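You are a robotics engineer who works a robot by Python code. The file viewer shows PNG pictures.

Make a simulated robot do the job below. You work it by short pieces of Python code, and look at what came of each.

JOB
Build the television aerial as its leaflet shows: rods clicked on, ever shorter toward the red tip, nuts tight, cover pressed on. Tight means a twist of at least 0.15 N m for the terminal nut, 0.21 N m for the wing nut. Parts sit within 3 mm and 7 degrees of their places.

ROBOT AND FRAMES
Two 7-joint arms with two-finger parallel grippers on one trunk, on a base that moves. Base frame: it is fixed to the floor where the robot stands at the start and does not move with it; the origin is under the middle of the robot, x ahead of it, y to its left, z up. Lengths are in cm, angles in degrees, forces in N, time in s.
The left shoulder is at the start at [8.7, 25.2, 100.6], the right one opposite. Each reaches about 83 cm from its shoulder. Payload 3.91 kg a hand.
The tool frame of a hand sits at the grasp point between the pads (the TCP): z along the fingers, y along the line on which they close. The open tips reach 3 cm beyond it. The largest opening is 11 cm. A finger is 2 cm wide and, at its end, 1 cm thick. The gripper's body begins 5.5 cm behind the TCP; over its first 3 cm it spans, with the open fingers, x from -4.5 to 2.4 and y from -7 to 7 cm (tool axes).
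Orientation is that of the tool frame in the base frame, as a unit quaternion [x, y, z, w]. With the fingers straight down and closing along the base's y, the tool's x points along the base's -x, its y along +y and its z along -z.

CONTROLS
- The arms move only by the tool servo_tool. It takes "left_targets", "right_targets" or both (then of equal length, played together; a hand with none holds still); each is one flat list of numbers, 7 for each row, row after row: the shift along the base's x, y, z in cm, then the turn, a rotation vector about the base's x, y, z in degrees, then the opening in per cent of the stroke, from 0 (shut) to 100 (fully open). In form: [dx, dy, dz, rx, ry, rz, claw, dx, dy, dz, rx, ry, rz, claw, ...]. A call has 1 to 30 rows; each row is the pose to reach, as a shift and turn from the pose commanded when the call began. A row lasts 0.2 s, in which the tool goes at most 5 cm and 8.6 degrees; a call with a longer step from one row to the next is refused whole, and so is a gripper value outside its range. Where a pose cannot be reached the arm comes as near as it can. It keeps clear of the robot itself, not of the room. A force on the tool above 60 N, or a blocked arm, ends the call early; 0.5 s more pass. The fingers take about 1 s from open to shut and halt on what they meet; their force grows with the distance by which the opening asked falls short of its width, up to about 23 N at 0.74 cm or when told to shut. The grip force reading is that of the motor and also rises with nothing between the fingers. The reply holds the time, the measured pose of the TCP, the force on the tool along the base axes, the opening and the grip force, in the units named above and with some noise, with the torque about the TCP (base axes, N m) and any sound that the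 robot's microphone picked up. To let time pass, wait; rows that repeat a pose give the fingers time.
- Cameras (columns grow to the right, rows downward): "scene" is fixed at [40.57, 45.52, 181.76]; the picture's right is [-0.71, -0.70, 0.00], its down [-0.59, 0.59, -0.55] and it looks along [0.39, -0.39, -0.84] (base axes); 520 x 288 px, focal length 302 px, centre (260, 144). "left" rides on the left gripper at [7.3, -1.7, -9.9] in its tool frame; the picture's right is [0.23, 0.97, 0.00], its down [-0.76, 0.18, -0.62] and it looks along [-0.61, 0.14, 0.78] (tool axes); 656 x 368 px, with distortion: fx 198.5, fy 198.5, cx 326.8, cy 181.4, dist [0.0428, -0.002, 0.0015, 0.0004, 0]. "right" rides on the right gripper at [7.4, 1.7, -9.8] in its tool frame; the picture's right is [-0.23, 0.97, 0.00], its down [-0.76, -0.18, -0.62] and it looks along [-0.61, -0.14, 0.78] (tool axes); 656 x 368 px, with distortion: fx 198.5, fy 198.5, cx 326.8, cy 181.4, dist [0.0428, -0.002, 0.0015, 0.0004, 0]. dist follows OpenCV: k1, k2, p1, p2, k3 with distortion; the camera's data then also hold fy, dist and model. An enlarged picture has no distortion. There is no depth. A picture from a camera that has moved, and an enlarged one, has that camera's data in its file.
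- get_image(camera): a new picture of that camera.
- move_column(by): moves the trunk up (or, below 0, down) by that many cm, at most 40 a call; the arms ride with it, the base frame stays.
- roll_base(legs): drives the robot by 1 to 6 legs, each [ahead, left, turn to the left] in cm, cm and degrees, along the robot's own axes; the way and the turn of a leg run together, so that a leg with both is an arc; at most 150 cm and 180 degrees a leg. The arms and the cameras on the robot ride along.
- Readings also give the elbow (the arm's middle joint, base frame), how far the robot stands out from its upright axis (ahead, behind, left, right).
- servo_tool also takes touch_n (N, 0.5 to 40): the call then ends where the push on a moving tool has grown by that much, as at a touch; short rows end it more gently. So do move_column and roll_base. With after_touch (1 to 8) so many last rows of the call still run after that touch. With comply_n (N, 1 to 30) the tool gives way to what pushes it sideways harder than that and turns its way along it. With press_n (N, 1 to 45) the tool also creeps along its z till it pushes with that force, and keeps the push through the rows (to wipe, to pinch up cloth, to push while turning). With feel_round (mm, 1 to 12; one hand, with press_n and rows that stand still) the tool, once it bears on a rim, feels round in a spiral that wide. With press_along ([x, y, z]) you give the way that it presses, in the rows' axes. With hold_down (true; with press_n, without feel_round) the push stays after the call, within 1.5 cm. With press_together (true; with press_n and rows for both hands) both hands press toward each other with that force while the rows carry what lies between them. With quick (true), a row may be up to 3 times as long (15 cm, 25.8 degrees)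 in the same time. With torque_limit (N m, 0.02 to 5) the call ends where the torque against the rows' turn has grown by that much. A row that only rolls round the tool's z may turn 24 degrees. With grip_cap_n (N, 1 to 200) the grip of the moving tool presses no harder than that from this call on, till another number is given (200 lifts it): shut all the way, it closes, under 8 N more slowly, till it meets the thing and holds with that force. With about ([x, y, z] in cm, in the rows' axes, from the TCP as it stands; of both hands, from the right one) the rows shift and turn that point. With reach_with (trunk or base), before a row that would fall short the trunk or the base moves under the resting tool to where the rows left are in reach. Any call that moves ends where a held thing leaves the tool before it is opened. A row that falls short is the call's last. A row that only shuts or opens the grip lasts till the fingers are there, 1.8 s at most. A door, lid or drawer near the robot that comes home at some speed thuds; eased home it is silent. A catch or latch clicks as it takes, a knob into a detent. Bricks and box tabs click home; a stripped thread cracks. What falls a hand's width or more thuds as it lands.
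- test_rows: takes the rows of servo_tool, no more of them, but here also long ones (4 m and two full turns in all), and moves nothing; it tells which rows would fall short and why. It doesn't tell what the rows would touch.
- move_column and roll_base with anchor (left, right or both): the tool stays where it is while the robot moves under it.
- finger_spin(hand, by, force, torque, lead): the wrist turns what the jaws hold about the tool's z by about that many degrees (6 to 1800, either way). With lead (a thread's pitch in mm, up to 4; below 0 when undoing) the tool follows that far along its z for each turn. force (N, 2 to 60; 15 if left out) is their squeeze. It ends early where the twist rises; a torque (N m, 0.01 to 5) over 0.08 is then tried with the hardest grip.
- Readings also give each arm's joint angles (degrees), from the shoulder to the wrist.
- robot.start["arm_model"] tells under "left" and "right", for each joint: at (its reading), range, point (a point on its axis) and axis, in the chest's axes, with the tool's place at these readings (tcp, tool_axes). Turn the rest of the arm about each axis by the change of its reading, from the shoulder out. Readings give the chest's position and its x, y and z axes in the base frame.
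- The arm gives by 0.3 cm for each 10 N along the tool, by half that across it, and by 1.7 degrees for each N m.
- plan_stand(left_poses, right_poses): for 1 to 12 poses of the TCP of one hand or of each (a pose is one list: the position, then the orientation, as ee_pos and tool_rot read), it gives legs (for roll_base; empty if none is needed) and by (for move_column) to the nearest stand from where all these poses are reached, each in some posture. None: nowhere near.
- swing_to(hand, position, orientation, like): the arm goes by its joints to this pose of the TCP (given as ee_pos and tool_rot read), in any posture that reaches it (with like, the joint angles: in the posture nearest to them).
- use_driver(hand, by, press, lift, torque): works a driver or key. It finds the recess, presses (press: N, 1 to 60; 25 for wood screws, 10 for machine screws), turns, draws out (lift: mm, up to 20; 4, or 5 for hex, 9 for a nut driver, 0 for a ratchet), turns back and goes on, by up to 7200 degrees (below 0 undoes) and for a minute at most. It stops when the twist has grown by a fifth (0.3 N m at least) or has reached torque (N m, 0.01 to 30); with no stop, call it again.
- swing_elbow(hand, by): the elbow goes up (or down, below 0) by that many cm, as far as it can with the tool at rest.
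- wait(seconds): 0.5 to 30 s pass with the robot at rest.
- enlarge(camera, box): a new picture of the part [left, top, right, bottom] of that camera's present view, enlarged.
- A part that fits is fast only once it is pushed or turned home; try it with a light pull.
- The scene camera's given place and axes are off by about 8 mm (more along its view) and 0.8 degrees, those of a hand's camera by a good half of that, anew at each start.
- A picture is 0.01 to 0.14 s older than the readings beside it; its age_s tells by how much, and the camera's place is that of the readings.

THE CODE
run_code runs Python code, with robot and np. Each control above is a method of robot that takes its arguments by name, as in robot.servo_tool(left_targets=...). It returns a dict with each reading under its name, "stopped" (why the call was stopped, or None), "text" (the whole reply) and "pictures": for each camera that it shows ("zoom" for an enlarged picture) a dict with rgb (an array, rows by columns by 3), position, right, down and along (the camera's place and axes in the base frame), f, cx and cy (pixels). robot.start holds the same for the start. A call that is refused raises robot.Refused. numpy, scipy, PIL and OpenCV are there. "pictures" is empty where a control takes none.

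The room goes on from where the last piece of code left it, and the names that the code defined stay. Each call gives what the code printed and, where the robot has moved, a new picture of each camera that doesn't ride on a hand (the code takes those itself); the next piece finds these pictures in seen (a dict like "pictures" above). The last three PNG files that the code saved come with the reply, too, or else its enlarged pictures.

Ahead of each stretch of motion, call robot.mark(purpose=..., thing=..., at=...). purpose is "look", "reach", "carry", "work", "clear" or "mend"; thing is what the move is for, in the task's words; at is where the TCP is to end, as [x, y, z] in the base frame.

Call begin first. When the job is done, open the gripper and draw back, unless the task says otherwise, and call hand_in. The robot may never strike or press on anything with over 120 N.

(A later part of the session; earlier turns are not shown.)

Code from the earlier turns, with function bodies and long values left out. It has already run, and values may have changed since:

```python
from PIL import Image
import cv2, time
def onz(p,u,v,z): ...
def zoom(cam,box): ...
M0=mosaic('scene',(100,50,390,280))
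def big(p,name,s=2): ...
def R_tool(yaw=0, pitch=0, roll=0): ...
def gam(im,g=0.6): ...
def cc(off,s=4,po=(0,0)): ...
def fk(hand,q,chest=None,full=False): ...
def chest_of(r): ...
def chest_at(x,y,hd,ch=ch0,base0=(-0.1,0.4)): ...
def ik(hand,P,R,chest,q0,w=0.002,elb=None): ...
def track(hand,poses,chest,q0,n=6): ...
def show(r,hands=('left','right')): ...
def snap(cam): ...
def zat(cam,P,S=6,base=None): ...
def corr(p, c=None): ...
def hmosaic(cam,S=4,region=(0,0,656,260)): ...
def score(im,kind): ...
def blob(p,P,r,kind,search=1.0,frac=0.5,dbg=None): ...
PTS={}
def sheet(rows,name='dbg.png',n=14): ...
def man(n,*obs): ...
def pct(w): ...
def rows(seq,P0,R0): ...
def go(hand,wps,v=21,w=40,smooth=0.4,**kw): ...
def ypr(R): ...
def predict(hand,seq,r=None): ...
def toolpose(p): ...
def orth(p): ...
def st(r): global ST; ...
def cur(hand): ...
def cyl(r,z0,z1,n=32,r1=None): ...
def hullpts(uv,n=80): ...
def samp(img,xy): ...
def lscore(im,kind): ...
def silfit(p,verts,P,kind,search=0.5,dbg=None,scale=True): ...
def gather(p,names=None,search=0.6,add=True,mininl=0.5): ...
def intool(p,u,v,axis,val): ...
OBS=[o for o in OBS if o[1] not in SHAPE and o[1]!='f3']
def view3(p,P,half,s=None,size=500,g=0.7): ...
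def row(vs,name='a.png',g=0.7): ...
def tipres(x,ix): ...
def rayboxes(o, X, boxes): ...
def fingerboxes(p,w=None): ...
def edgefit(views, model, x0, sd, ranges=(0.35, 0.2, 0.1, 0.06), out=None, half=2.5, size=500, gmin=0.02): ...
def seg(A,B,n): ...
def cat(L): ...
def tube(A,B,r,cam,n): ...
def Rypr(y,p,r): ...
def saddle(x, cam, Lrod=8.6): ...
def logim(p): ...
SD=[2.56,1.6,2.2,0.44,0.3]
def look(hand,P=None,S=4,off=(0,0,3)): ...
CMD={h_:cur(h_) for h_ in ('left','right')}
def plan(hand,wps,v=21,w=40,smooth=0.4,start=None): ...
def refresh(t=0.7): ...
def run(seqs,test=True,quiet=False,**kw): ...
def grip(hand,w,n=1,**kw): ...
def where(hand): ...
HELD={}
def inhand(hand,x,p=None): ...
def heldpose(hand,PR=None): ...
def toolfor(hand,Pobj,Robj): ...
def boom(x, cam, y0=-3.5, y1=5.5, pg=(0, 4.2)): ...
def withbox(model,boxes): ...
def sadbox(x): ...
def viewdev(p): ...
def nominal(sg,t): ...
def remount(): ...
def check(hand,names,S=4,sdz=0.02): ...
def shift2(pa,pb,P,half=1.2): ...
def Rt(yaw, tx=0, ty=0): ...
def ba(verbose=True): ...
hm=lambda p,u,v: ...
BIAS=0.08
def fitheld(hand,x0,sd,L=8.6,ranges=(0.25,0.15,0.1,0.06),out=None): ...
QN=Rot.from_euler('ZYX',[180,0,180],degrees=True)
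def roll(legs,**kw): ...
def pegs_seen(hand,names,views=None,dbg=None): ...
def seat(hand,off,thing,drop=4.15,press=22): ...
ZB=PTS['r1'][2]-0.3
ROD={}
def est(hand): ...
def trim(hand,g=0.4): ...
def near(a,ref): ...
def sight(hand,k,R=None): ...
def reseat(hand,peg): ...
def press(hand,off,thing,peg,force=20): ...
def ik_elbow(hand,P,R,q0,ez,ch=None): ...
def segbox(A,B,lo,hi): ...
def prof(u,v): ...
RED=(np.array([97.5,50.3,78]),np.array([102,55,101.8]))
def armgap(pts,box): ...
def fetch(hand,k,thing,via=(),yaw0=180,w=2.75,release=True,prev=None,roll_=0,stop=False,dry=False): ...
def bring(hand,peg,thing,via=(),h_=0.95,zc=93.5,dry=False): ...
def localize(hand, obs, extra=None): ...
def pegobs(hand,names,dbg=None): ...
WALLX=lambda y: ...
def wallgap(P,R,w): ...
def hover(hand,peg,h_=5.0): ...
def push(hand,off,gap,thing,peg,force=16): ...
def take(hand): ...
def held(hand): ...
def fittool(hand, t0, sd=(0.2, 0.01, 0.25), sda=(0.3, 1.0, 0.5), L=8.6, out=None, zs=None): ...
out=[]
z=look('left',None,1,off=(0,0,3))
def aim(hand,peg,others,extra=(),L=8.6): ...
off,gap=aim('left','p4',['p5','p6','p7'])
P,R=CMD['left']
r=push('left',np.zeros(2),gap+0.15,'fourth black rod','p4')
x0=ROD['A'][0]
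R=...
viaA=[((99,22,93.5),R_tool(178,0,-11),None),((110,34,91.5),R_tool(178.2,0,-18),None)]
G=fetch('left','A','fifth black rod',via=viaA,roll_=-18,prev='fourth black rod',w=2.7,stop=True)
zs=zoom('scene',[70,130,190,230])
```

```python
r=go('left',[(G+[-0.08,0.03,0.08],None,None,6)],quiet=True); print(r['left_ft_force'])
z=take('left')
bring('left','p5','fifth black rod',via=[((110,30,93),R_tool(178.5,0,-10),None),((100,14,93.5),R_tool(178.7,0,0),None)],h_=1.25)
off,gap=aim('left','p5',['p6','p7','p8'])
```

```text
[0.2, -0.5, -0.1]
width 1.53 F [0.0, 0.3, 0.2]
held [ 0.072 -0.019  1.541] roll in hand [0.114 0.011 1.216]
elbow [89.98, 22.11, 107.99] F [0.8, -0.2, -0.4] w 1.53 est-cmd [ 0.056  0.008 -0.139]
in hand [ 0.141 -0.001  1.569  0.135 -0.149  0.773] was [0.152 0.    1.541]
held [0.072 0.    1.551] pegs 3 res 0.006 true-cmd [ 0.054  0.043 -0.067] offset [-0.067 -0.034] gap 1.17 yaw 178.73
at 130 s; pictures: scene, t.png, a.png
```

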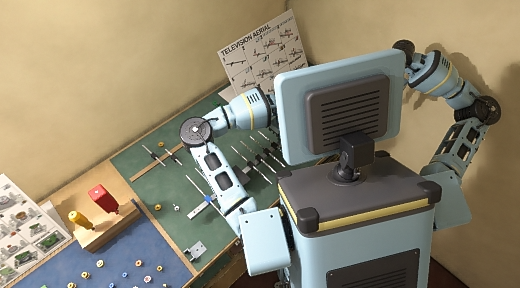

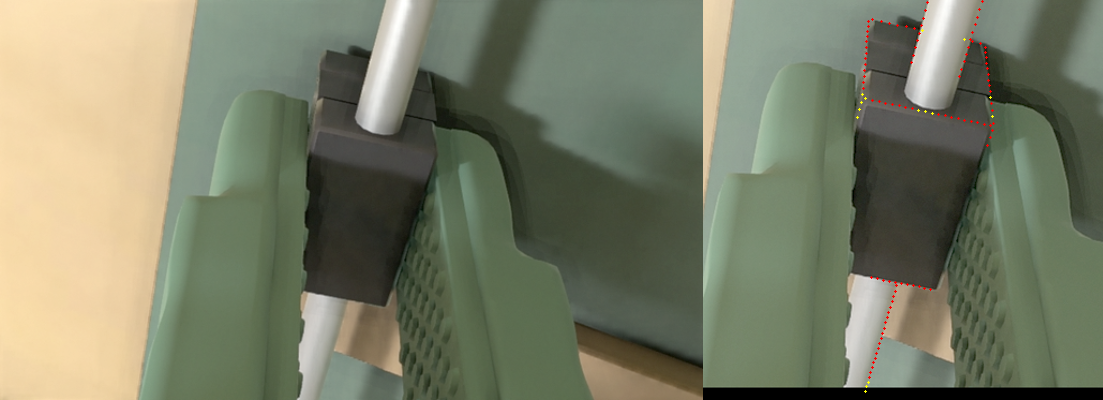

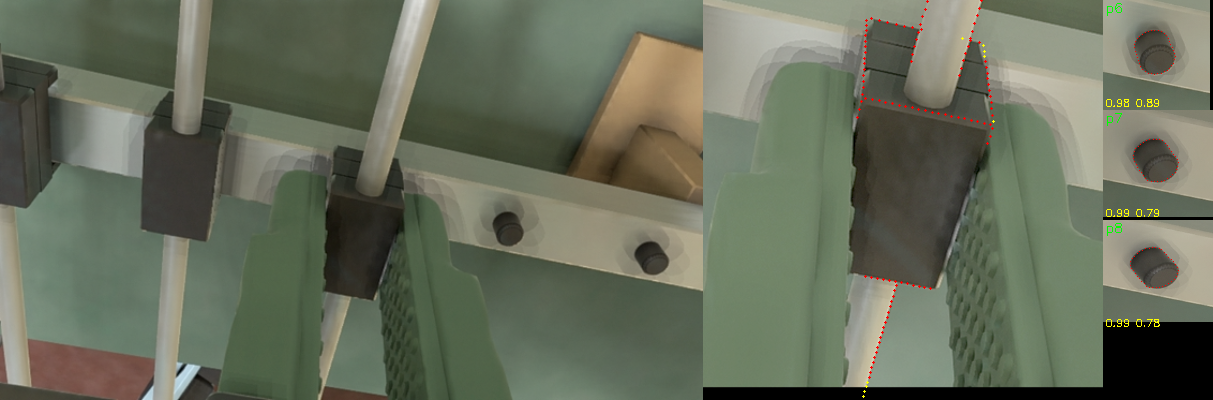

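```python
r=push('left',off,gap,'fifth black rod','p5')
viaC=[((99,20,93.5),None,None)]
pr=fetch('left','C','',via=viaC,dry=True); print([armgap(p,RED) for q,e,p in pr],pr[-1][2][3])
pr=fetch('left','C','',via=viaC,roll_=-4,dry=True); print([armgap(p,RED) for q,e,p in pr],pr[-1][2][3])
```

```text
t 131.6 stopped: stopped in row 6 (left hand): the force on the tool changed by as much as was asked; the commanded pose now lies on the row's line, as far along as the tool got base [37.13, 11.25, -31.9] chest [43.19, 7.46, 101.85] out [54.5, 32.0, 42.8, 58.4]
  left [80.6, -7.57, 89.19] rot [1.0, -0.011, 0.001, 0.001] F [-0.1, 0.1, 1.3] M [-0.02, 0.02, 0.02] w 1.52 g 23.0 
     q [138.6, 25.7, -92.5, 107.4, -77.6, 89.5, 112.0] elb [89.85, 21.96, 107.94]
  > left joints allow a turn about the tool's z of: [280.0, -60.0]
  > stopped in row 6 (left hand): the force on the tool changed by as much as was asked; the commanded pose now lies on the row's line, as far along as the tool got
saddle top 87.66 seat 87.0
t 136.8 stopped: stopped in row 2 (left hand): it sank and bears again, or is held from two sides; the commanded pose is now the measured one base [37.13, 11.25, -31.9] chest [43.18, 7.47, 101.85] out [54.2, 32.0, 43.0, 58.4]
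  left [80.4, -7.37, 88.5] rot [1.0, -0.011, 0.003, 0.008] F [-1.2, 2.0, 1.1] M [0.12, 0.11, 0.03] w 1.52 g 22.8 
     q [137.7, 26.1, -92.5, 108.6, -79.2, 88.7, 112.8] elb [89.98, 22.15, 106.93]
  > left joints allow a turn about the tool's z of: [280.0, -60.0]
  > the left tool went since the first touch: [-0.12, 0.07, -0.69]
  > heard: snap
  > stopped in row 2 (left hand): it sank and bears again, or is held from two sides; the commanded pose is now the measured one
saddle top 86.95694593446801
est-seated [-0.114  0.012 -0.045]
[27.5, 27.5, 26.1, 22.9, 19.3, 15.6, 11.7, 7.9, 4.7, 3.4, 3.6, 3.3, 3.3, 3.5, 3.5, 3.1, 2.8, 2.7, 2.7, 2.7] [ 86.182  45.709 101.733]
[27.5, 27.5, 26.1, 23.0, 19.4, 15.7, 11.8, 8.0, 4.8, 3.4, 3.6, 3.3, 3.0, 2.9, 2.9, 2.9, 2.8, 2.9, 2.9, 2.9] [ 86.661  44.906 101.889]
at 137 s; pictures: scene
```

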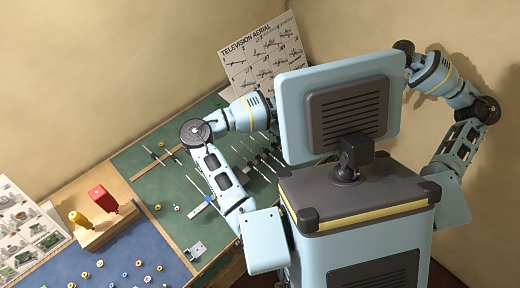

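```python
o_,g_=aim('left','p5',['p6','p7','p8'])
sd=ba(); ZB=PTS['r1'][2]-0.3; SEAT=ZB+1.62; BY=np.degrees(np.arctan2(*(PTS['r2']-PTS['p10'])[1::-1])); print(ZB,BY,[PTS[n] for n in('p5','p6','p10')])
```

```text
in hand [ 0.142  0.018  1.55  -0.032 -0.393 -0.434] was [0.152 0.    1.551]
held [0.062 0.    1.55 ] pegs 3 res 0.006 true-cmd [ 0.016  0.055 -0.024] offset [ 0.022 -0.007] gap -0.05 yaw 178.74
left [-0.227 -0.174 -0.503  0.341  0.119  0.172] sd [0.024 0.038 0.036 0.093 0.068 0.056]
right [0.064 0.524 0.658 0.13  0.07  0.059] sd [0.032 0.044 0.044 0.108 0.086 0.083]
scene [ 0.322 -0.016 -0.475  0.423  0.03  -0.337] sd [0.155 0.216 0.111 0.107 0.078 0.054]
rms 0.013872990089184037 worst [('right', 'b1', array([-0.017,  0.072])), ('left', 'f4', array([-0.046, -0.054])), ('left', 'b1', array([0.054, 0.029]))]
pose dev rms [0.024 0.043 0.017 0.051 0.03  0.035]
85.34967928020619 88.76145326565212 [array([80.585, -7.473, 85.649]), array([ 80.497, -11.563,  85.649]), array([ 80.142, -27.922,  85.648])]
at 137 s; pictures: a.png
```

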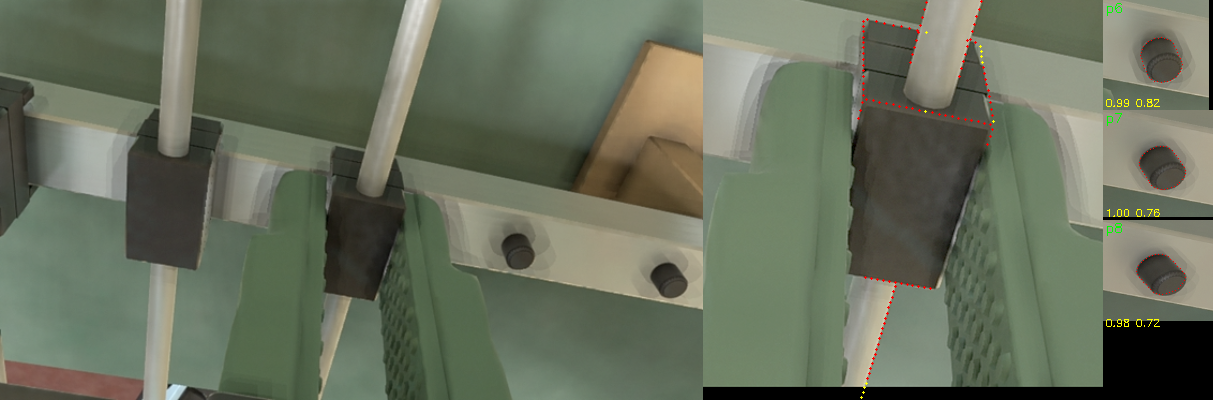

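```python
TRIM=np.array([-0.06,0.01])
z=fetch('left','C','sixth black rod',via=viaC,prev='fifth black rod')
bring('left','p6','sixth black rod',via=[((109,24,93),None,None)],h_=0.95)
off,gap=aim('left','p6',['p7','p8','p9'])
```

```text
elbow [85.9, 46.15, 101.41] F [-0.9, 1.4, -0.7] est-cmd [ 0.005  0.096 -0.112]
width 1.52 F [-0.7, -0.6, -0.2]
held [-0.066  0.006  1.586] roll in hand [ 0.172  0.615 -0.311]
elbow [89.12, 18.29, 107.5] F [0.1, -0.2, -0.2] w 1.51 est-cmd [ 0.083 -0.012 -0.202]
in hand [-0.031  0.026  1.681  0.342  1.088 -0.323] was [0.014 0.    1.586]
held [-0.076  0.     1.618] pegs 3 res 0.006 true-cmd [ 0.088 -0.016 -0.121] offset [-0.109  0.072] gap 0.8 yaw 178.8
at 147 s; pictures: scene, t.png, a.png
```

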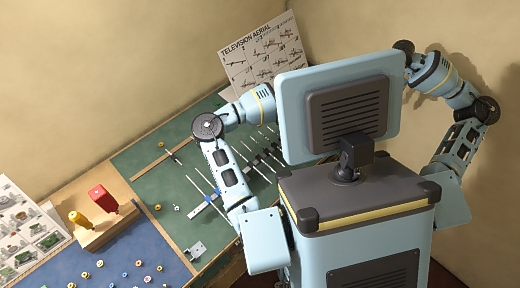

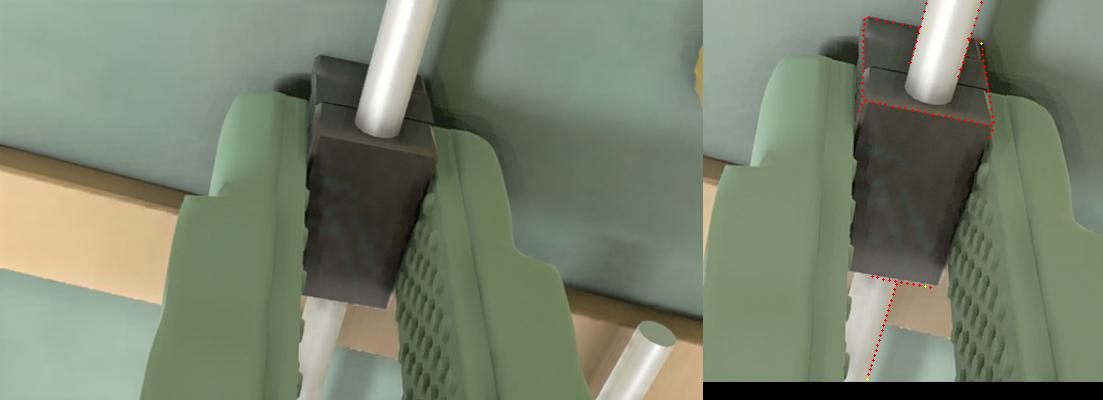

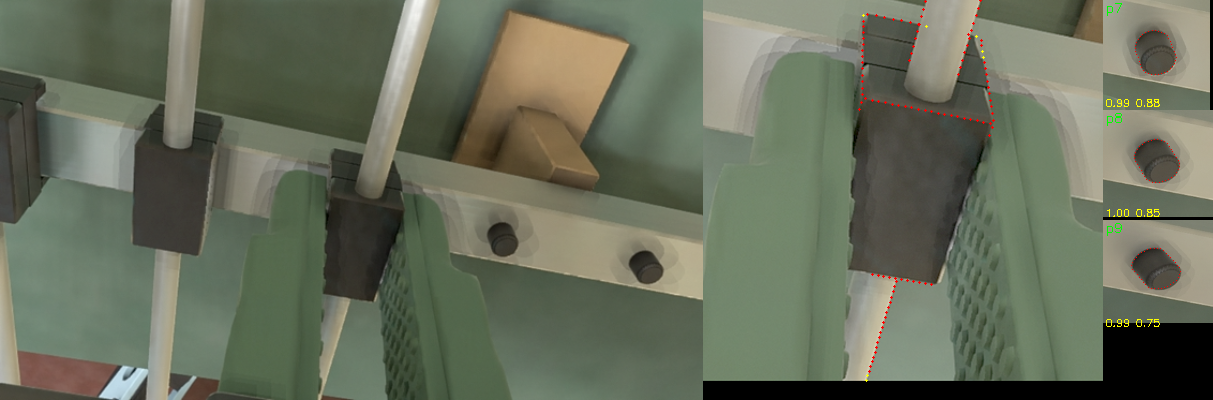

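```python
def saddle(x,cam,Lrod=8.6):
    R=Rypr(*x[3:6]); L,W,H,dp,rr=x[6:11]; c=R.inv().apply(cam-x[:3]); a,b=L/2,W/2; S_=[]; sn=1 if c[0]>0 else -1
    for s in (-1,1):
        S_+=[seg((-a,s*b,0),(a,s*b,0),24),seg((s*a,-b,-H),(s*a,b,-H),24),seg((-a+.4,s*b,-H+0.5),(a-.4,s*b,-H+0.5),8)]
        for t in (-1,1): S_.append(seg((s*a,t*b,0),(s*a,t*b,-H),14))
        S_+=tube((s*(a+0.3),0,-dp),(s*(Lrod/2-0.2),0,-dp),rr,c,26)
    S_.append(seg((-sn*a,-b,0),(-sn*a,b,0),36))
    X,T=cat(S_); boxes=[(x[:3]+R.apply([0,0,-H/2]),R,(a-0.01,b-0.01,H/2-0.01)),(x[:3]+R.apply([0,0,-dp]),R,(Lrod/2,rr*0.6,rr*0.6))]
    return x[:3]+R.apply(X),R.apply(T),boxes
off,gap=aim('left','p6',['p7','p8','p9'])
```

```text
in hand [ 0.015  0.02   1.644  0.205  0.285 -0.484] was [0.004 0.    1.618]
held [-0.052  0.     1.626] pegs 3 res 0.006 true-cmd [ 0.088 -0.016 -0.121] offset [-0.133  0.073] gap 0.79 yaw 178.79
at 147 s; pictures: a.png
```

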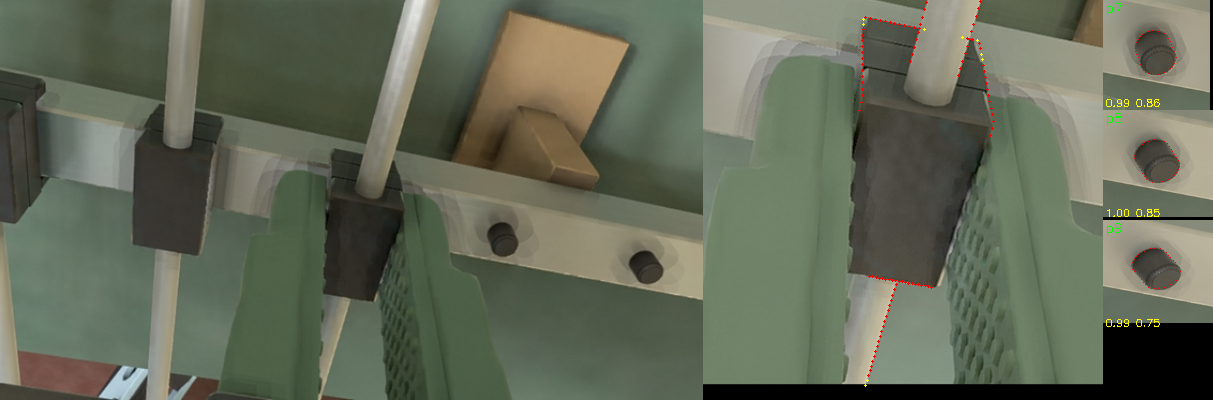

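```python
r=push('left',off+TRIM,gap,'sixth black rod','p6')
print(CMD['right'][0],ypr(CMD['right'][1]))
pr=fetch('right','J','',release=False,yaw0=-90,dry=True)
for q,e,p in pr[::2]+pr[-1:]: print(np.round(q),round(e,2),p[3],p[5])
print('cover',[onz(corr(M0),*cc((1250,160))(*q),81.25) for q in [(625,517),(820,522),(868,850),(665,848)]])
```

```text
t 148.9 stopped: stopped in row 9 (left hand): the force on the tool changed by as much as was asked; the commanded pose now lies on the row's line, as far along as the tool got base [37.13, 11.25, -31.9] chest [43.18, 7.52, 101.85] out [56.4, 32.0, 39.1, 58.4]
  left [80.35, -11.5, 88.51] rot [1.0, -0.01, 0.003, 0.009] F [-0.8, -0.3, 0.6] M [0.0, -0.01, 0.03] w 1.51 g 23.4 
     q [136.9, 19.5, -92.0, 100.2, -79.7, 89.1, 111.1] elb [89.42, 18.34, 106.85]
  > left joints allow a turn about the tool's z of: [280.0, -60.0]
  > heard: snap
  > stopped in row 9 (left hand): the force on the tool changed by as much as was asked; the commanded pose now lies on the row's line, as far along as the tool got
saddle top 86.88 seat 86.97
est-seated [-0.142  0.099 -0.09 ]
[ 62.224 -39.914  99.803] [-90.923   0.178   0.311]
[141.  56. -80. 104. -75. 109. -69.] 0.0 [ 34.774 -47.397 106.954] [ 62.698 -40.314 118.026]
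[136.  53. -83.  97. -82. 104. -75.] 0.0 [ 36.824 -47.4   105.223] [ 66.332 -43.209 113.237]
[131.  49. -86.  88. -87.  98. -81.] 0.0 [ 39.314 -47.094 103.265] [ 69.811 -45.979 107.879]
[127.  49. -88.  88. -89.  94. -82.] 0.0 [ 39.498 -47.135 101.672] [ 70.272 -46.346 103.89 ]
[126.  49. -88.  88. -90.  92. -82.] 0.0 [ 39.435 -47.166 100.856] [ 70.272 -46.346 101.851]
[125.  49. -88.  88. -90.  92. -82.] 0.0 [ 39.43  -47.167 100.734] [ 70.272 -46.346 101.546]
cover [array([ 81.324, -43.059,  81.25 ]), array([ 78.691, -45.535,  81.25 ]), array([ 73.35 , -39.739,  81.25 ]), array([ 75.955, -37.182,  81.25 ])]
at 149 s; pictures: scene
```

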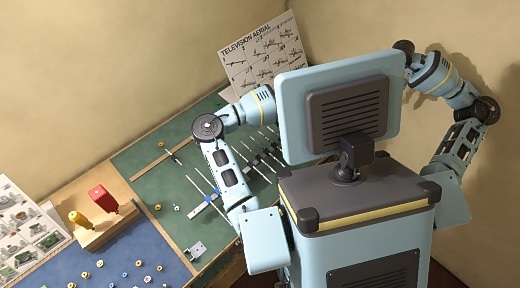

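```python
trim('right',0.5)
P,R=CMD['left']; robot.mark(purpose='clear',thing='sixth black rod',at=list(P+[0,0,4.5])); grip('left',2.75,quiet=True)
xD=ROD['D'][0]; xJ=ROD['J'][0]
sl=plan('left',[(P+[0,0,4.5],None,None,14),((97,14,93.5),None,None),((*xD[:2],88),R_tool(near(xD[3],180)),None,14)])
sr=plan('right',[((*xJ[:2],89),R_tool(near(xJ[3],-90)),2.75,12),((*xJ[:2],85.2),None,None,8)])
robot.mark(purpose='reach',thing='seventh black rod',at=[*xJ[:2],82.55])
r=run({'left':sl,'right':sr})
X,yaw=sight('right','J')
```

```text
t 153.4 stopped: None base [37.13, 11.24, -31.9] chest [43.14, 7.44, 101.97] out [64.4, 32.0, 62.0, 55.2]
  left [107.2, 25.85, 87.81] rot [1.0, 0.01, 0.002, 0.011] F [-0.5, -0.2, 0.2] M [0.02, -0.01, -0.03] w 2.75 g 0.0 
     q [133.3, 72.2, -89.9, 89.8, -87.1, 96.6, 50.7] elb [84.8, 47.54, 102.39]
  right [70.16, -46.35, 85.19] rot [0.715, 0.699, 0.0, -0.002] F [-0.5, 0.3, -0.5] M [0.0, 0.0, -0.01] w 2.84 g 0.0 
     q [129.6, 49.2, -90.5, 88.0, -87.2, 93.0, -81.7] elb [39.24, -47.21, 102.4]
  > left joints allow a turn about the tool's z of: [220.0, -120.0]
  > right joints allow a turn about the tool's z of: [250.0, -90.0]
J fit [ 70.252 -46.522  80.9   -91.294] known [ 70.281 -46.352  80.9   -91.241] -> aim [ 70.348 -46.558  80.822] -91.2
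at 153 s; pictures: scene, s.png
```

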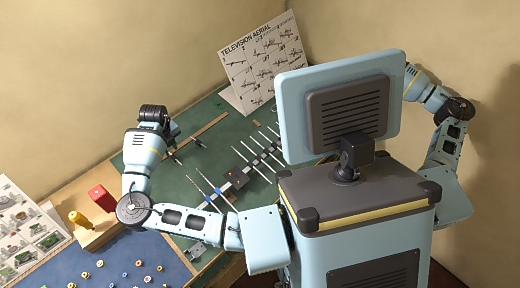

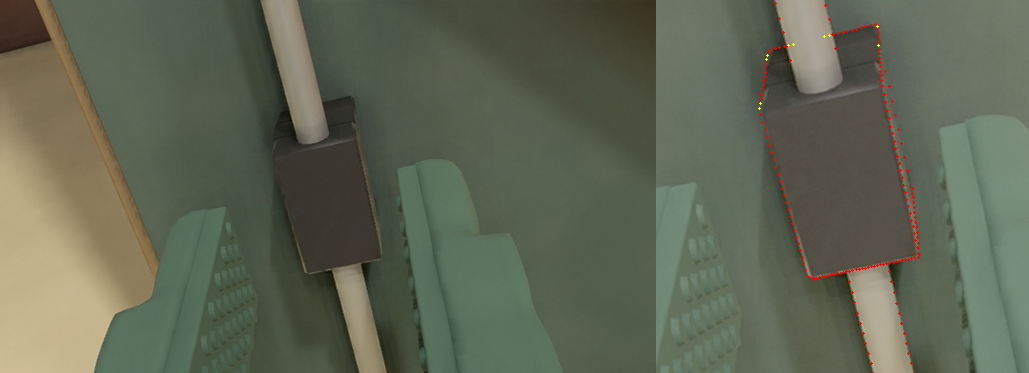

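```python
CMD['left']=(CMD['left'][0],est('left')[1]); trim('left',0.5); print(ypr(CMD['left'][1]))
r=go('right',[((*X[:2],82.55),R_tool(yaw),None,6)],quiet=True); print(r['right_ft_force'])
z=take('right')
pr=bring('right','p7','',via=[((72,-40,93),R_tool(-110),None)],dry=True); print([np.round(p[3]).tolist() for q,e,p in pr[::3]],np.round(pr[-1][0]))
bring('right','p7','seventh black rod',via=[((72,-40,93),R_tool(-110),None)])
off,gap=aim('right','p7',['p8','p9','p10'])
```

```text
[-178.915   -0.287    1.219]
[-0.3, 0.5, -0.3]
width 1.52 F [-0.2, 0.4, 0.0]
held [ 0.059 -0.008  1.625] roll in hand [-0.006 -0.149  0.47 ]
[[39.0, -47.0, 102.0], [41.0, -47.0, 105.0], [45.0, -45.0, 107.0], [50.0, -42.0, 108.0], [55.0, -37.0, 109.0], [57.0, -35.0, 108.0]] [138.  12. -93.  89. -78.  90.  46.]
elbow [56.61, -35.32, 107.85] F [0.0, 0.5, 0.5] w 1.51 est-cmd [-0.052 -0.044 -0.034]
in hand [ 0.078 -0.027  1.753 -0.05   0.208  0.495] was [0.139 0.    1.625]
held [0.061 0.    1.668] pegs 3 res 0.006 true-cmd [ 0.002 -0.054 -0.083] offset [-0.02   0.049] gap 0.82 yaw 179.15
at 159 s; pictures: scene, t.png, a.png
```

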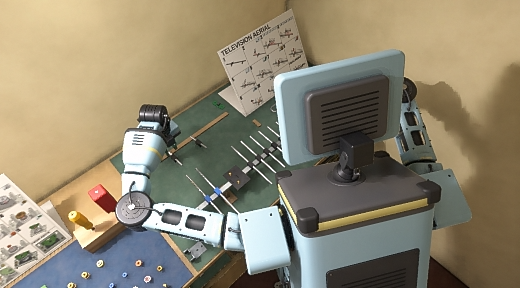

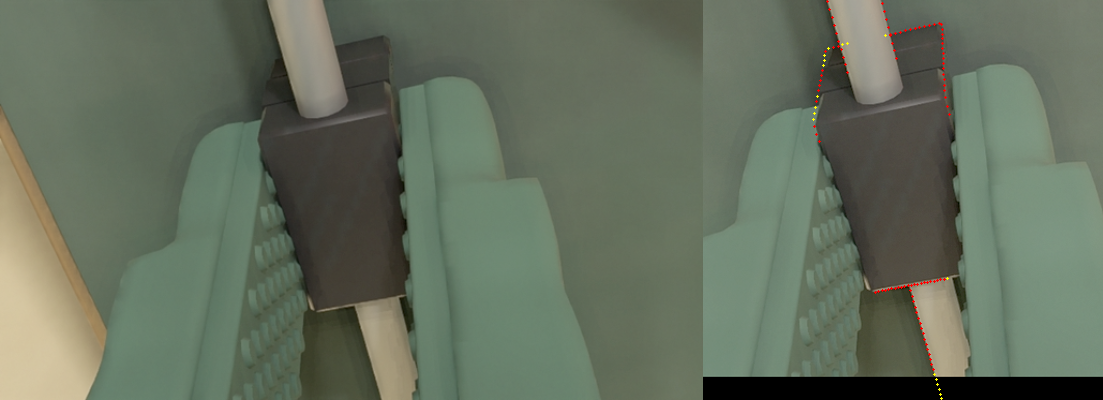

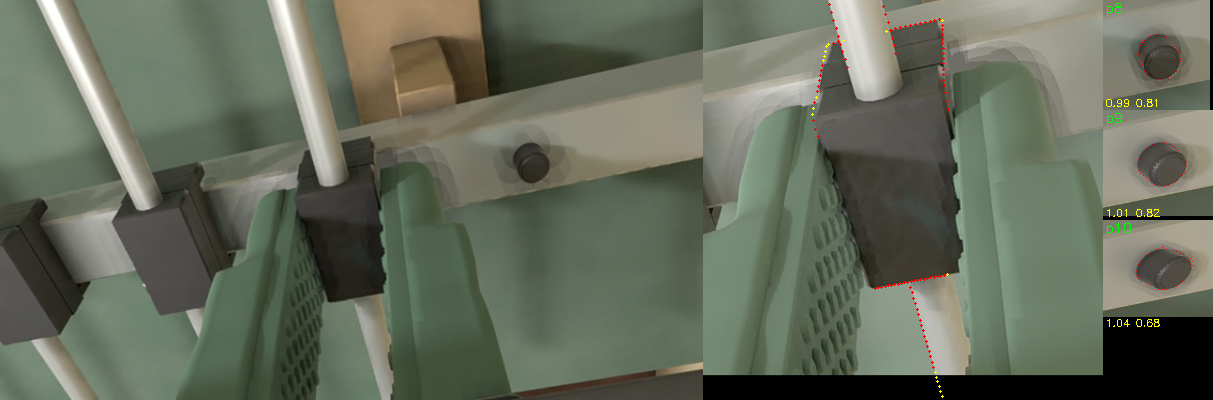

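```python
def push(hand,off,gap,thing,peg,force=16):
    P,R=CMD[hand]; P1=P+np.r_[off,0]; robot.mark(purpose='work',thing=thing,at=list(P1-[0,0,gap]))
    zs=[gap-0.85,gap-0.7,gap-0.45,gap-0.1,gap+0.2,gap+0.45,gap+0.7,gap+0.95,gap+1.2,gap+1.4]
    r=run({hand:[(P1-[0,0,max(dz,0.05)],R,0) for dz in zs]},test=False,touch_n=force)
    top=heldpose(hand,est(hand))[2]; print('saddle top',round(top,2),'seat',round(SEAT,2))
    assert r['stopped'],'no force stop'
    if 'snap' not in r['text']:
        r=run({hand:[(CMD[hand][0],CMD[hand][1],0)]*2},test=False,press_n=22,feel_round=3); print('saddle top',heldpose(hand,est(hand))[2])
        assert 'snap' in r['text'],'no snap'
        R=est(hand)[1]
    assert 'pop' not in r['text'],'pop'
    Pt,Rt_=toolfor(hand,[*PTS[peg][:2],SEAT],Rypr(BY+90,0,0)); print('est-seated',est(hand)[0]-Pt)
    CMD[hand]=((Pt+[-0.08,0.03,-0.05]+est(hand)[0])/2,R); trim(hand,0.25); return r
r=push('right',off+[-0.04,0],gap,'seventh black rod','p7')
ROD['I']=(np.array([86.93,-40.3,80.9,-87.6,0,0]),11.88)
pr=fetch('right','I','',via=[((83,-26,93.5),R_tool(-140),None)],yaw0=-90,dry=True); print([np.round(p[3]).tolist() for q,e,p in pr[::3]],np.round(pr[-1][0]),pr[-1][1])
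z=fetch('right','I','eighth black rod',via=[((83,-26,93.5),R_tool(-140),None)],yaw0=-90,prev='seventh black rod')
bring('right','p8','eighth black rod',via=[((86,-36,93),R_tool(-105),None)])
off,gap=aim('right','p8',['p9','p10'])
```

```text
t 161.6 stopped: stopped in row 9 (right hand): the force on the tool changed by as much as was asked; the commanded pose now lies on the row's line, as far along as the tool got base [37.13, 11.25, -31.9] chest [43.17, 7.54, 101.59] out [60.4, 32.0, 62.1, 35.5]
  right [80.24, -15.61, 88.54] rot [1.0, -0.011, 0.001, -0.001] F [-3.2, 1.6, 0.4] M [0.03, 0.0, -0.03] w 1.51 g 23.2 
     q [137.9, 12.5, -93.6, 90.3, -77.9, 89.0, 46.8] elb [56.67, -35.74, 107.53]
  > right joints allow a turn about the tool's z of: [130.0, -220.0]
  > heard: snap
  > stopped in row 9 (right hand): the force on the tool changed by as much as was asked; the commanded pose now lies on the row's line, as far along as the tool got
saddle top 86.94 seat 86.97
est-seated [-0.076 -0.035 -0.026]
[[57.0, -35.0, 108.0], [56.0, -36.0, 109.0], [55.0, -37.0, 108.0], [55.0, -38.0, 107.0], [55.0, -38.0, 106.0], [56.0, -37.0, 104.0], [56.0, -37.0, 102.0]] [128.  15. -93.  46. -87.  90. -93.] 4.1476032543105986e-06
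elbow [56.11, -37.43, 101.18] F [0.0, 0.4, -0.2] est-cmd [-0.086  0.089 -0.086]
width 1.52 F [-0.9, 0.1, 0.1]
held [-0.085 -0.003  1.607] roll in hand [ 0.035 -0.226  0.248]
elbow [54.88, -37.21, 107.09] F [0.4, 0.6, -0.2] w 1.52 est-cmd [-0.001 -0.005 -0.034]
in hand [-0.073 -0.02   1.742 -0.028  0.208  0.184] was [-0.005  0.     1.607]
held [-0.087  0.     1.652] pegs 2 res 0.006 true-cmd [ 0.057 -0.038 -0.048] offset [-0.066  0.031] gap 0.86 yaw 179.09
at 171 s; pictures: scene, t.png, a.png
```

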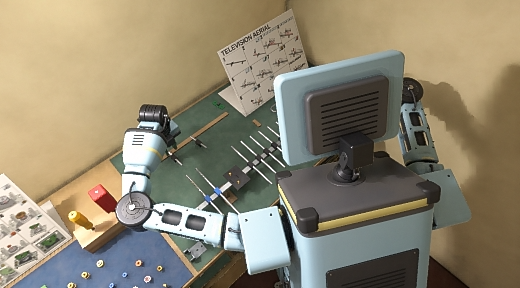

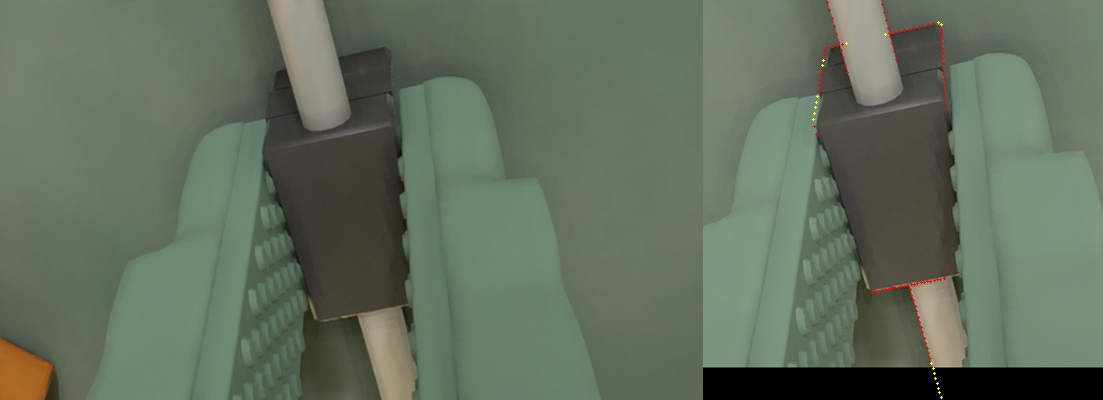

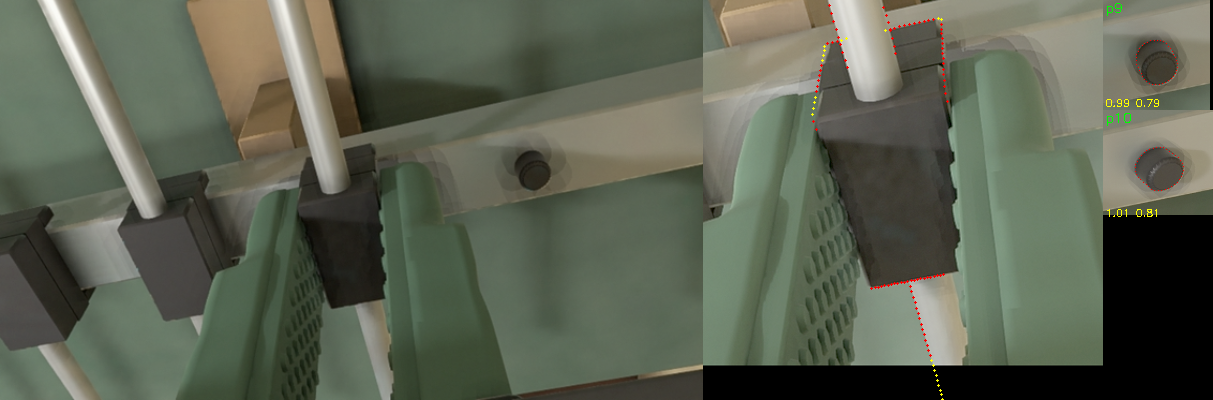

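```python
r=push('right',off+[-0.08,0.015],gap,'eighth black rod','p8')
P,R=CMD['right']; robot.mark(purpose='clear',thing='eighth black rod',at=[62,-39,99]); grip('right',2.75,quiet=True)
r=go('right',[(P+[0,0,4.5],None,None,14),((76,-27,97),R_tool(-160),None),((62,-39,99),R_tool(-115),5.0)])
X,yaw=sight('left','D')
robot.mark(purpose='reach',thing='ninth black rod',at=[*X[:2],82.55])
r=go('left',[((*X[:2],84.5),R_tool(yaw),None,10),((*X[:2],82.55),None,None,6)],quiet=True); print(r['left_ft_force'])
z=take('left')
bring('left','p9','ninth black rod',via=[((103,17,93),None,None)])
off,gap=aim('left','p9',['p10'])
```

```text
t 173.1 stopped: stopped in row 6 (right hand): the force on the tool changed by as much as was asked; the commanded pose now lies on the row's line, as far along as the tool got base [37.13, 11.24, -31.9] chest [43.37, 7.48, 101.48] out [62.5, 32.0, 62.1, 38.2]
  right [80.34, -19.75, 89.16] rot [1.0, -0.009, 0.003, 0.0] F [-0.2, -1.5, -0.7] M [-0.04, 0.01, 0.03] w 1.52 g 22.6 
     q [137.9, 16.9, -92.9, 89.6, -78.4, 90.5, 41.8] elb [54.95, -37.48, 107.14]
  > right joints allow a turn about the tool's z of: [130.0, -210.0]
  > stopped in row 6 (right hand): the force on the tool changed by as much as was asked; the commanded pose now lies on the row's line, as far along as the tool got
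saddle top 87.57 seat 86.97
t 175.0 stopped: stopped in row 2 (right hand): it sank and bears again, or is held from two sides; the commanded pose is now the measured one base [37.13, 11.25, -31.9] chest [43.36, 7.49, 101.48] out [62.7, 32.0, 62.1, 38.2]
  right [80.32, -19.85, 88.65] rot [1.0, -0.009, 0.0, -0.001] F [-1.1, 0.3, -0.4] M [0.01, 0.05, 0.03] w 1.52 g 22.9 
     q [137.2, 16.8, -93.1, 89.2, -78.6, 90.5, 41.4] elb [55.09, -37.57, 106.6]
  > right joints allow a turn about the tool's z of: [130.0, -210.0]
  > the right tool went since the first touch: [0.03, -0.09, -0.09]
  > stopped in row 2 (right hand): it sank and bears again, or is held from two sides; the commanded pose is now the measured one
saddle top 86.95800451382219
Traceback (most recent call last):
  File "code85", line 2, in <module>
    r=push('right',off+[-0.08,0.015],gap,'eighth black rod','p8')
  File "code84", line 10, in push
    assert 'snap' in r['text'],'no snap'
           ^^^^^^^^^^^^^^^^^^^
AssertionError: no snap
at 175 s; pictures: scene
```

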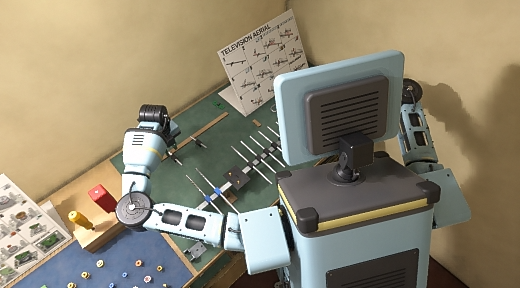

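```python
print(ST['text'])
P,R=CMD['right']
r=run({'right':[(P-[0,0,dz],R,0) for dz in (0.15,0.35,0.55,0.75,0.95,1.15,1.35,1.55)]},test=False,touch_n=22)
print('saddle top',heldpose('right',est('right'))[2])
o_,g_=aim('right','p8',['p9','p10'])
```

```text
time_s: 175.0
left_ee_pos: [107.19, 25.88, 87.79]
left_tool_rot: [1.0, 0.01, 0.003, 0.011]
left_ft_force: [1.1, 0.2, -0.5]
left_mean force: [-0.08, -0.04, 0.17]
left_moment: [0.0, -0.03, 0.0]
left_width: 2.75
left_grip_force: 0.1
left_joint angles: [136.3, 72.3, -92.5, 89.9, -86.3, 96.5, 50.7]
left_elbow: [84.86, 47.26, 103.02]
right_ee_pos: [80.32, -19.85, 88.65]
right_tool_rot: [1.0, -0.009, 0.0, -0.001]
right_ft_force: [-1.1, 0.3, -0.4]
right_mean force: [0.01, -1.08, 6.67]
right_moment: [0.01, 0.05, 0.03]
right_width: 1.52
right_grip_force: 22.9
right_joint angles: [137.2, 16.8, -93.1, 89.2, -78.6, 90.5, 41.4]
right_elbow: [55.09, -37.57, 106.6]
right joints allow a turn about the tool's z of: [130.0, -210.0]
the right tool went since the first touch: [0.03, -0.09, -0.09]
trunk travel left (down, up): [-26.2, 25.2]
robot x, y, heading: [37.13, 11.25, -31.9]
stands out: [62.7, 32.0, 62.1, 38.2]
chest position: [43.36, 7.49, 101.48]
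chest axes: [[0.6912, -0.4286, -0.5819], [0.5271, 0.8498, 0.0], [0.4945, -0.3067, 0.8133]]
stopped in row 2 (right hand): it sank and bears again, or is held from two sides; the commanded pose is now the measured one
t 177.0 stopped: stopped in row 7 (right hand): the force on the tool changed by as much as was asked; the commanded pose now lies on the row's line, as far along as the tool got base [37.13, 11.25, -31.9] chest [43.33, 7.51, 101.48] out [62.7, 32.0, 62.1, 38.2]
  right [80.37, -19.85, 88.52] rot [1.0, -0.009, 0.0, -0.001] F [-2.3, 1.3, 1.6] M [0.07, 0.08, 0.01] w 1.52 g 23.4 
     q [137.0, 16.8, -92.9, 89.1, -78.8, 90.5, 41.3] elb [55.44, -37.28, 106.35]
  > right joints allow a turn about the tool's z of: [130.0, -210.0]
  > stopped in row 7 (right hand): the force on the tool changed by as much as was asked; the commanded pose now lies on the row's line, as far along as the tool got
saddle top 86.92520221177219
in hand [-0.094 -0.024  1.679 -0.081  0.164  0.15 ] was [-0.007  0.     1.652]
held [-0.161  0.     1.661] pegs 2 res 0.006 true-cmd [ 0.045  0.021 -0.097] offset [0.025 0.057] gap -0.09 yaw 178.97
at 177 s; pictures: scene, a.png
```

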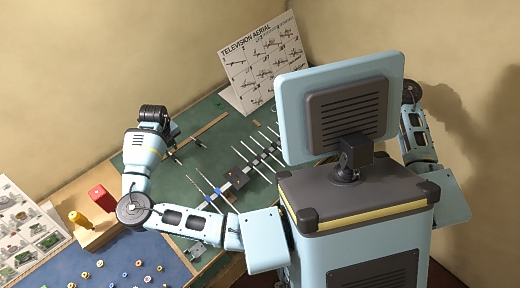

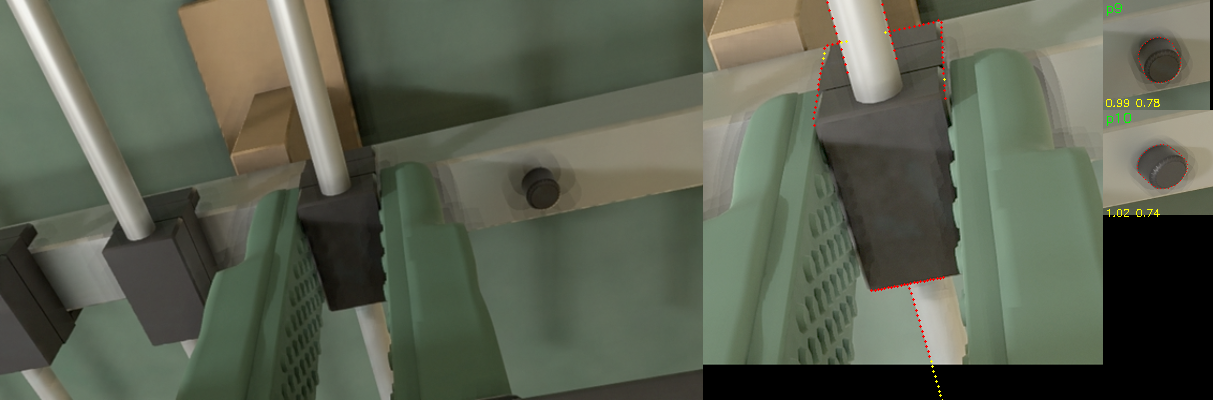

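```python
P,R=CMD['right']; z0=ST['right_ee_pos'][2]
r=run({'right':[(P+[0,0,dz],R,0) for dz in (0.06,0.12,0.18,0.24,0.30,0.36,0.42,0.48,0.54)]},test=False,touch_n=3)
print(r['right_ee_pos'][2]-z0)
o_,g_=aim('right','p8',['p9','p10'])
```

```text
t 178.1 stopped: stopped in row 3 (right hand): the force on the tool changed by as much as was asked; the commanded pose now lies on the row's line, as far along as the tool got base [37.13, 11.24, -31.9] chest [43.37, 7.49, 101.49] out [62.7, 32.0, 62.1, 38.2]
  right [80.36, -19.85, 88.53] rot [1.0, -0.009, 0.001, -0.001] F [0.4, -0.3, -0.7] M [0.02, 0.03, 0.04] w 1.52 g 22.2 
     q [137.0, 16.9, -92.9, 89.3, -78.9, 90.5, 41.5] elb [55.44, -37.28, 106.35]
  > right joints allow a turn about the tool's z of: [130.0, -210.0]
  > stopped in row 3 (right hand): the force on the tool changed by as much as was asked; the commanded pose now lies on the row's line, as far along as the tool got
0.010000000000005116
in hand [-0.092 -0.023  1.676 -0.077  0.17   0.156] was [-0.081  0.     1.661]
held [-0.164  0.     1.666] pegs 2 res 0.006 true-cmd [ 0.042  0.021 -0.096] offset [0.033 0.055] gap -0.09 yaw 178.94
at 178 s; pictures: scene, a.png
```

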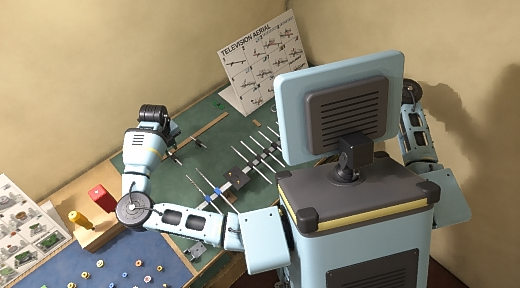

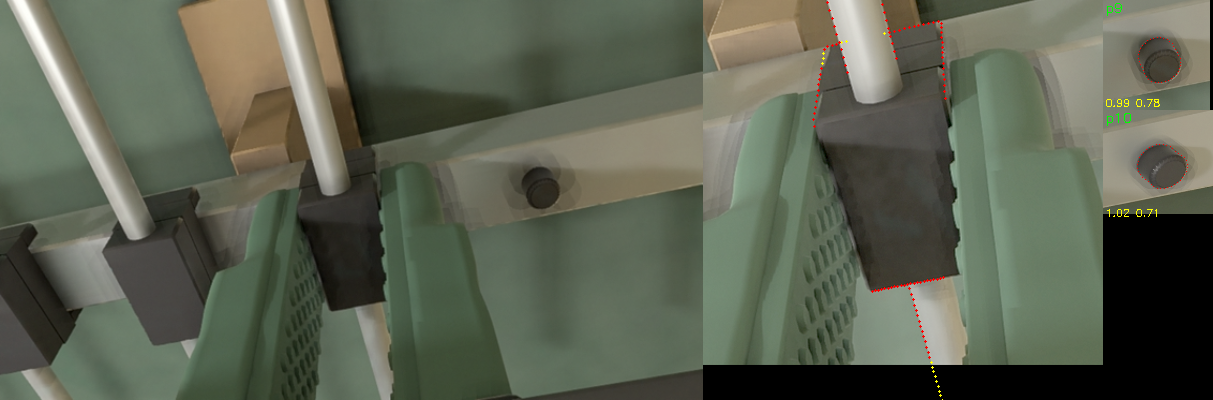

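```python
P,R=CMD['right']; z0=ST['right_ee_pos'][2]
r=run({'right':[(P+[0,0,dz],R,0) for dz in (0.06,0.12,0.18,0.24,0.30,0.36,0.42,0.48,0.54)]},test=False,touch_n=3.5)
print(r['right_ee_pos'][2]-z0)
```

```text
t 179.6 stopped: stopped in row 5 (right hand): the force on the tool changed by as much as was asked; the commanded pose now lies on the row's line, as far along as the tool got base [37.13, 11.24, -31.9] chest [43.37, 7.49, 101.49] out [62.7, 32.0, 62.1, 38.2]
  right [80.41, -19.87, 88.68] rot [1.0, -0.009, -0.003, -0.001] F [-0.9, -0.6, -0.1] M [0.01, 0.02, 0.02] w 1.52 g 23.1 
     q [137.1, 16.7, -92.8, 88.9, -78.6, 90.8, 41.3] elb [54.92, -37.66, 106.6]
  > right joints allow a turn about the tool's z of: [130.0, -210.0]
  > stopped in row 5 (right hand): the force on the tool changed by as much as was asked; the commanded pose now lies on the row's line, as far along as the tool got
0.15000000000000568
at 180 s; pictures: scene
```

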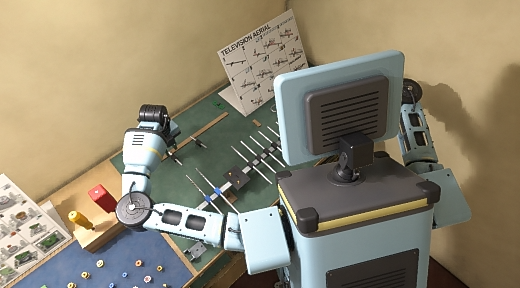

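```python
o_,g_=aim('right','p8',['p9','p10'])
z=look('right',None,6,off=(0,0,2.9)); Image.fromarray(gam(z['rgb'],0.6)).resize((1312,746),Image.LANCZOS).save('b.png')
```

```text
in hand [ 0.037  0.004  1.495 -0.026  0.197  0.012] was [-0.084  0.     1.666]
held [-0.043  0.     1.495] pegs 2 res 0.004 true-cmd [ 0.042 -0.039 -0.044] offset [-0.09  0.06] gap 0.22 yaw 178.92
at 180 s; pictures: a.png, b.png
```

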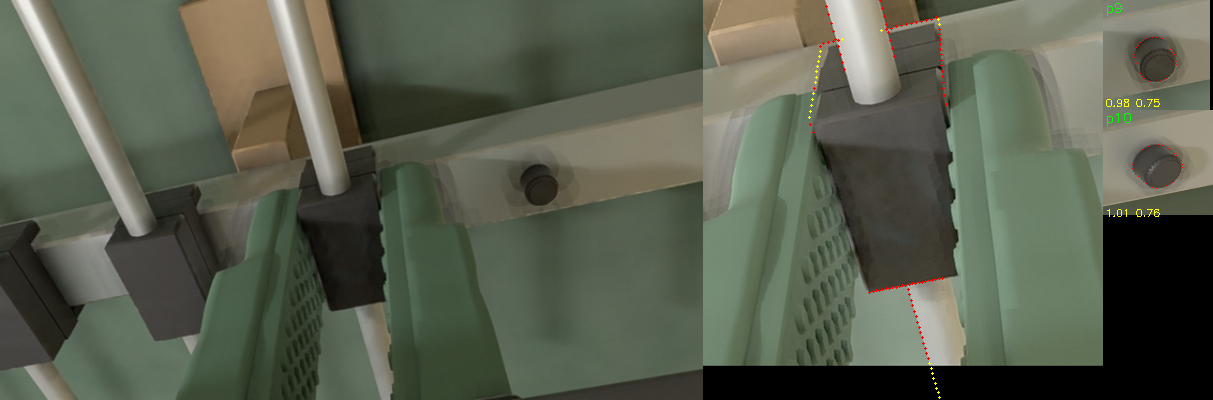

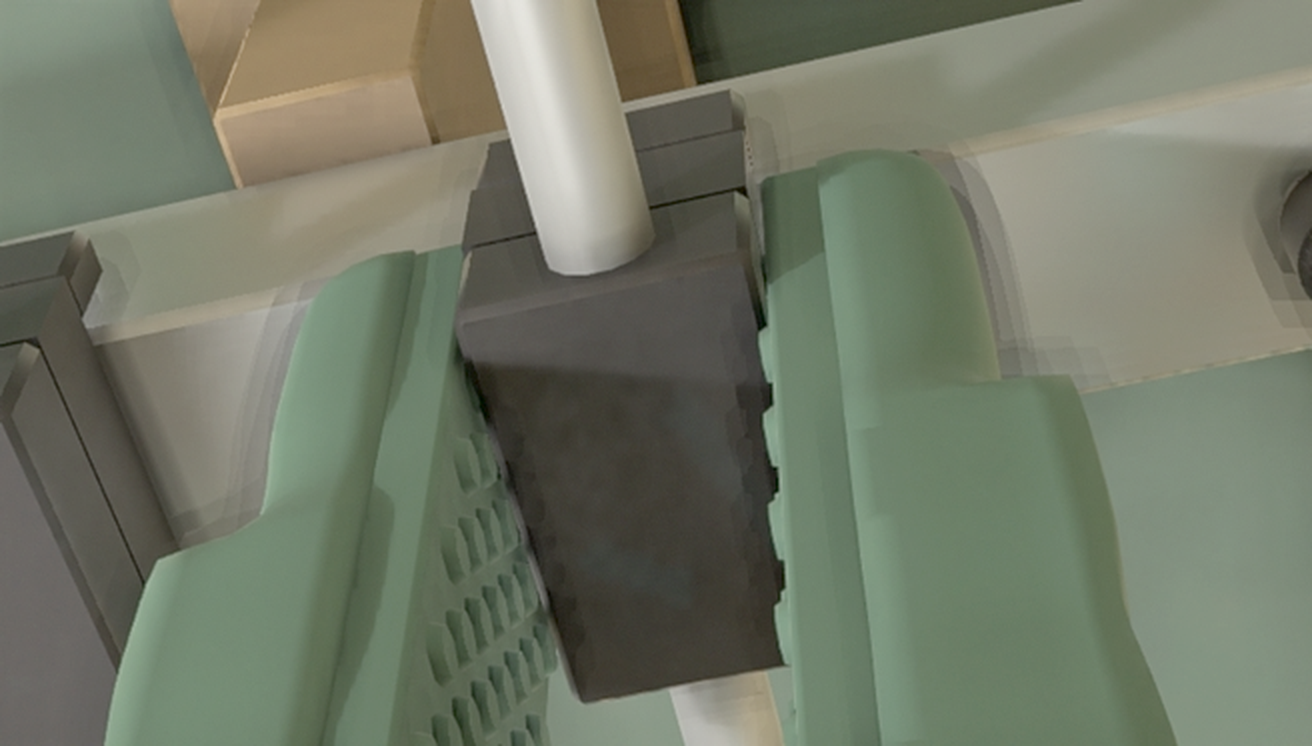

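```python
HELD['right']=(np.array([-0.16,0,1.665]),QN)
P,R=CMD['right']; robot.mark(purpose='mend',thing='eighth black rod',at=list(P-[0,0,0.15]))
r=run({'right':[(P+[0,0.02,-dz],R,0) for dz in (0.1,0.2,0.35,0.5,0.7,0.9,1.1,1.3,1.5,1.7)]},test=False,touch_n=22)
d,Pn,Rn,e=localize('right',pegobs('right',['p9','p10'])); print(Pn,ypr(Rn))
z=look('right',None,3,off=(0,0,4)); big(z,'a.png',1)
```

```text
t 182.0 stopped: stopped in row 10 (right hand): the force on the tool changed by as much as was asked; the commanded pose now lies on the row's line, as far along as the tool got base [37.13, 11.25, -31.9] chest [43.33, 7.5, 101.48] out [62.6, 32.0, 62.1, 38.2]
  right [80.3, -19.75, 88.52] rot [1.0, -0.01, -0.001, -0.001] F [-4.9, 0.2, 0.9] M [0.01, -0.01, -0.02] w 1.52 g 22.8 
     q [136.8, 16.8, -92.8, 89.3, -79.2, 90.6, 41.6] elb [55.07, -37.56, 106.49]
  > right joints allow a turn about the tool's z of: [130.0, -210.0]
  > heard: snap
  > stopped in row 10 (right hand): the force on the tool changed by as much as was asked; the commanded pose now lies on the row's line, as far along as the tool got
[ 80.415 -19.763  88.439] [178.957  -0.045  -0.091]
at 182 s; pictures: scene, a.png
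```

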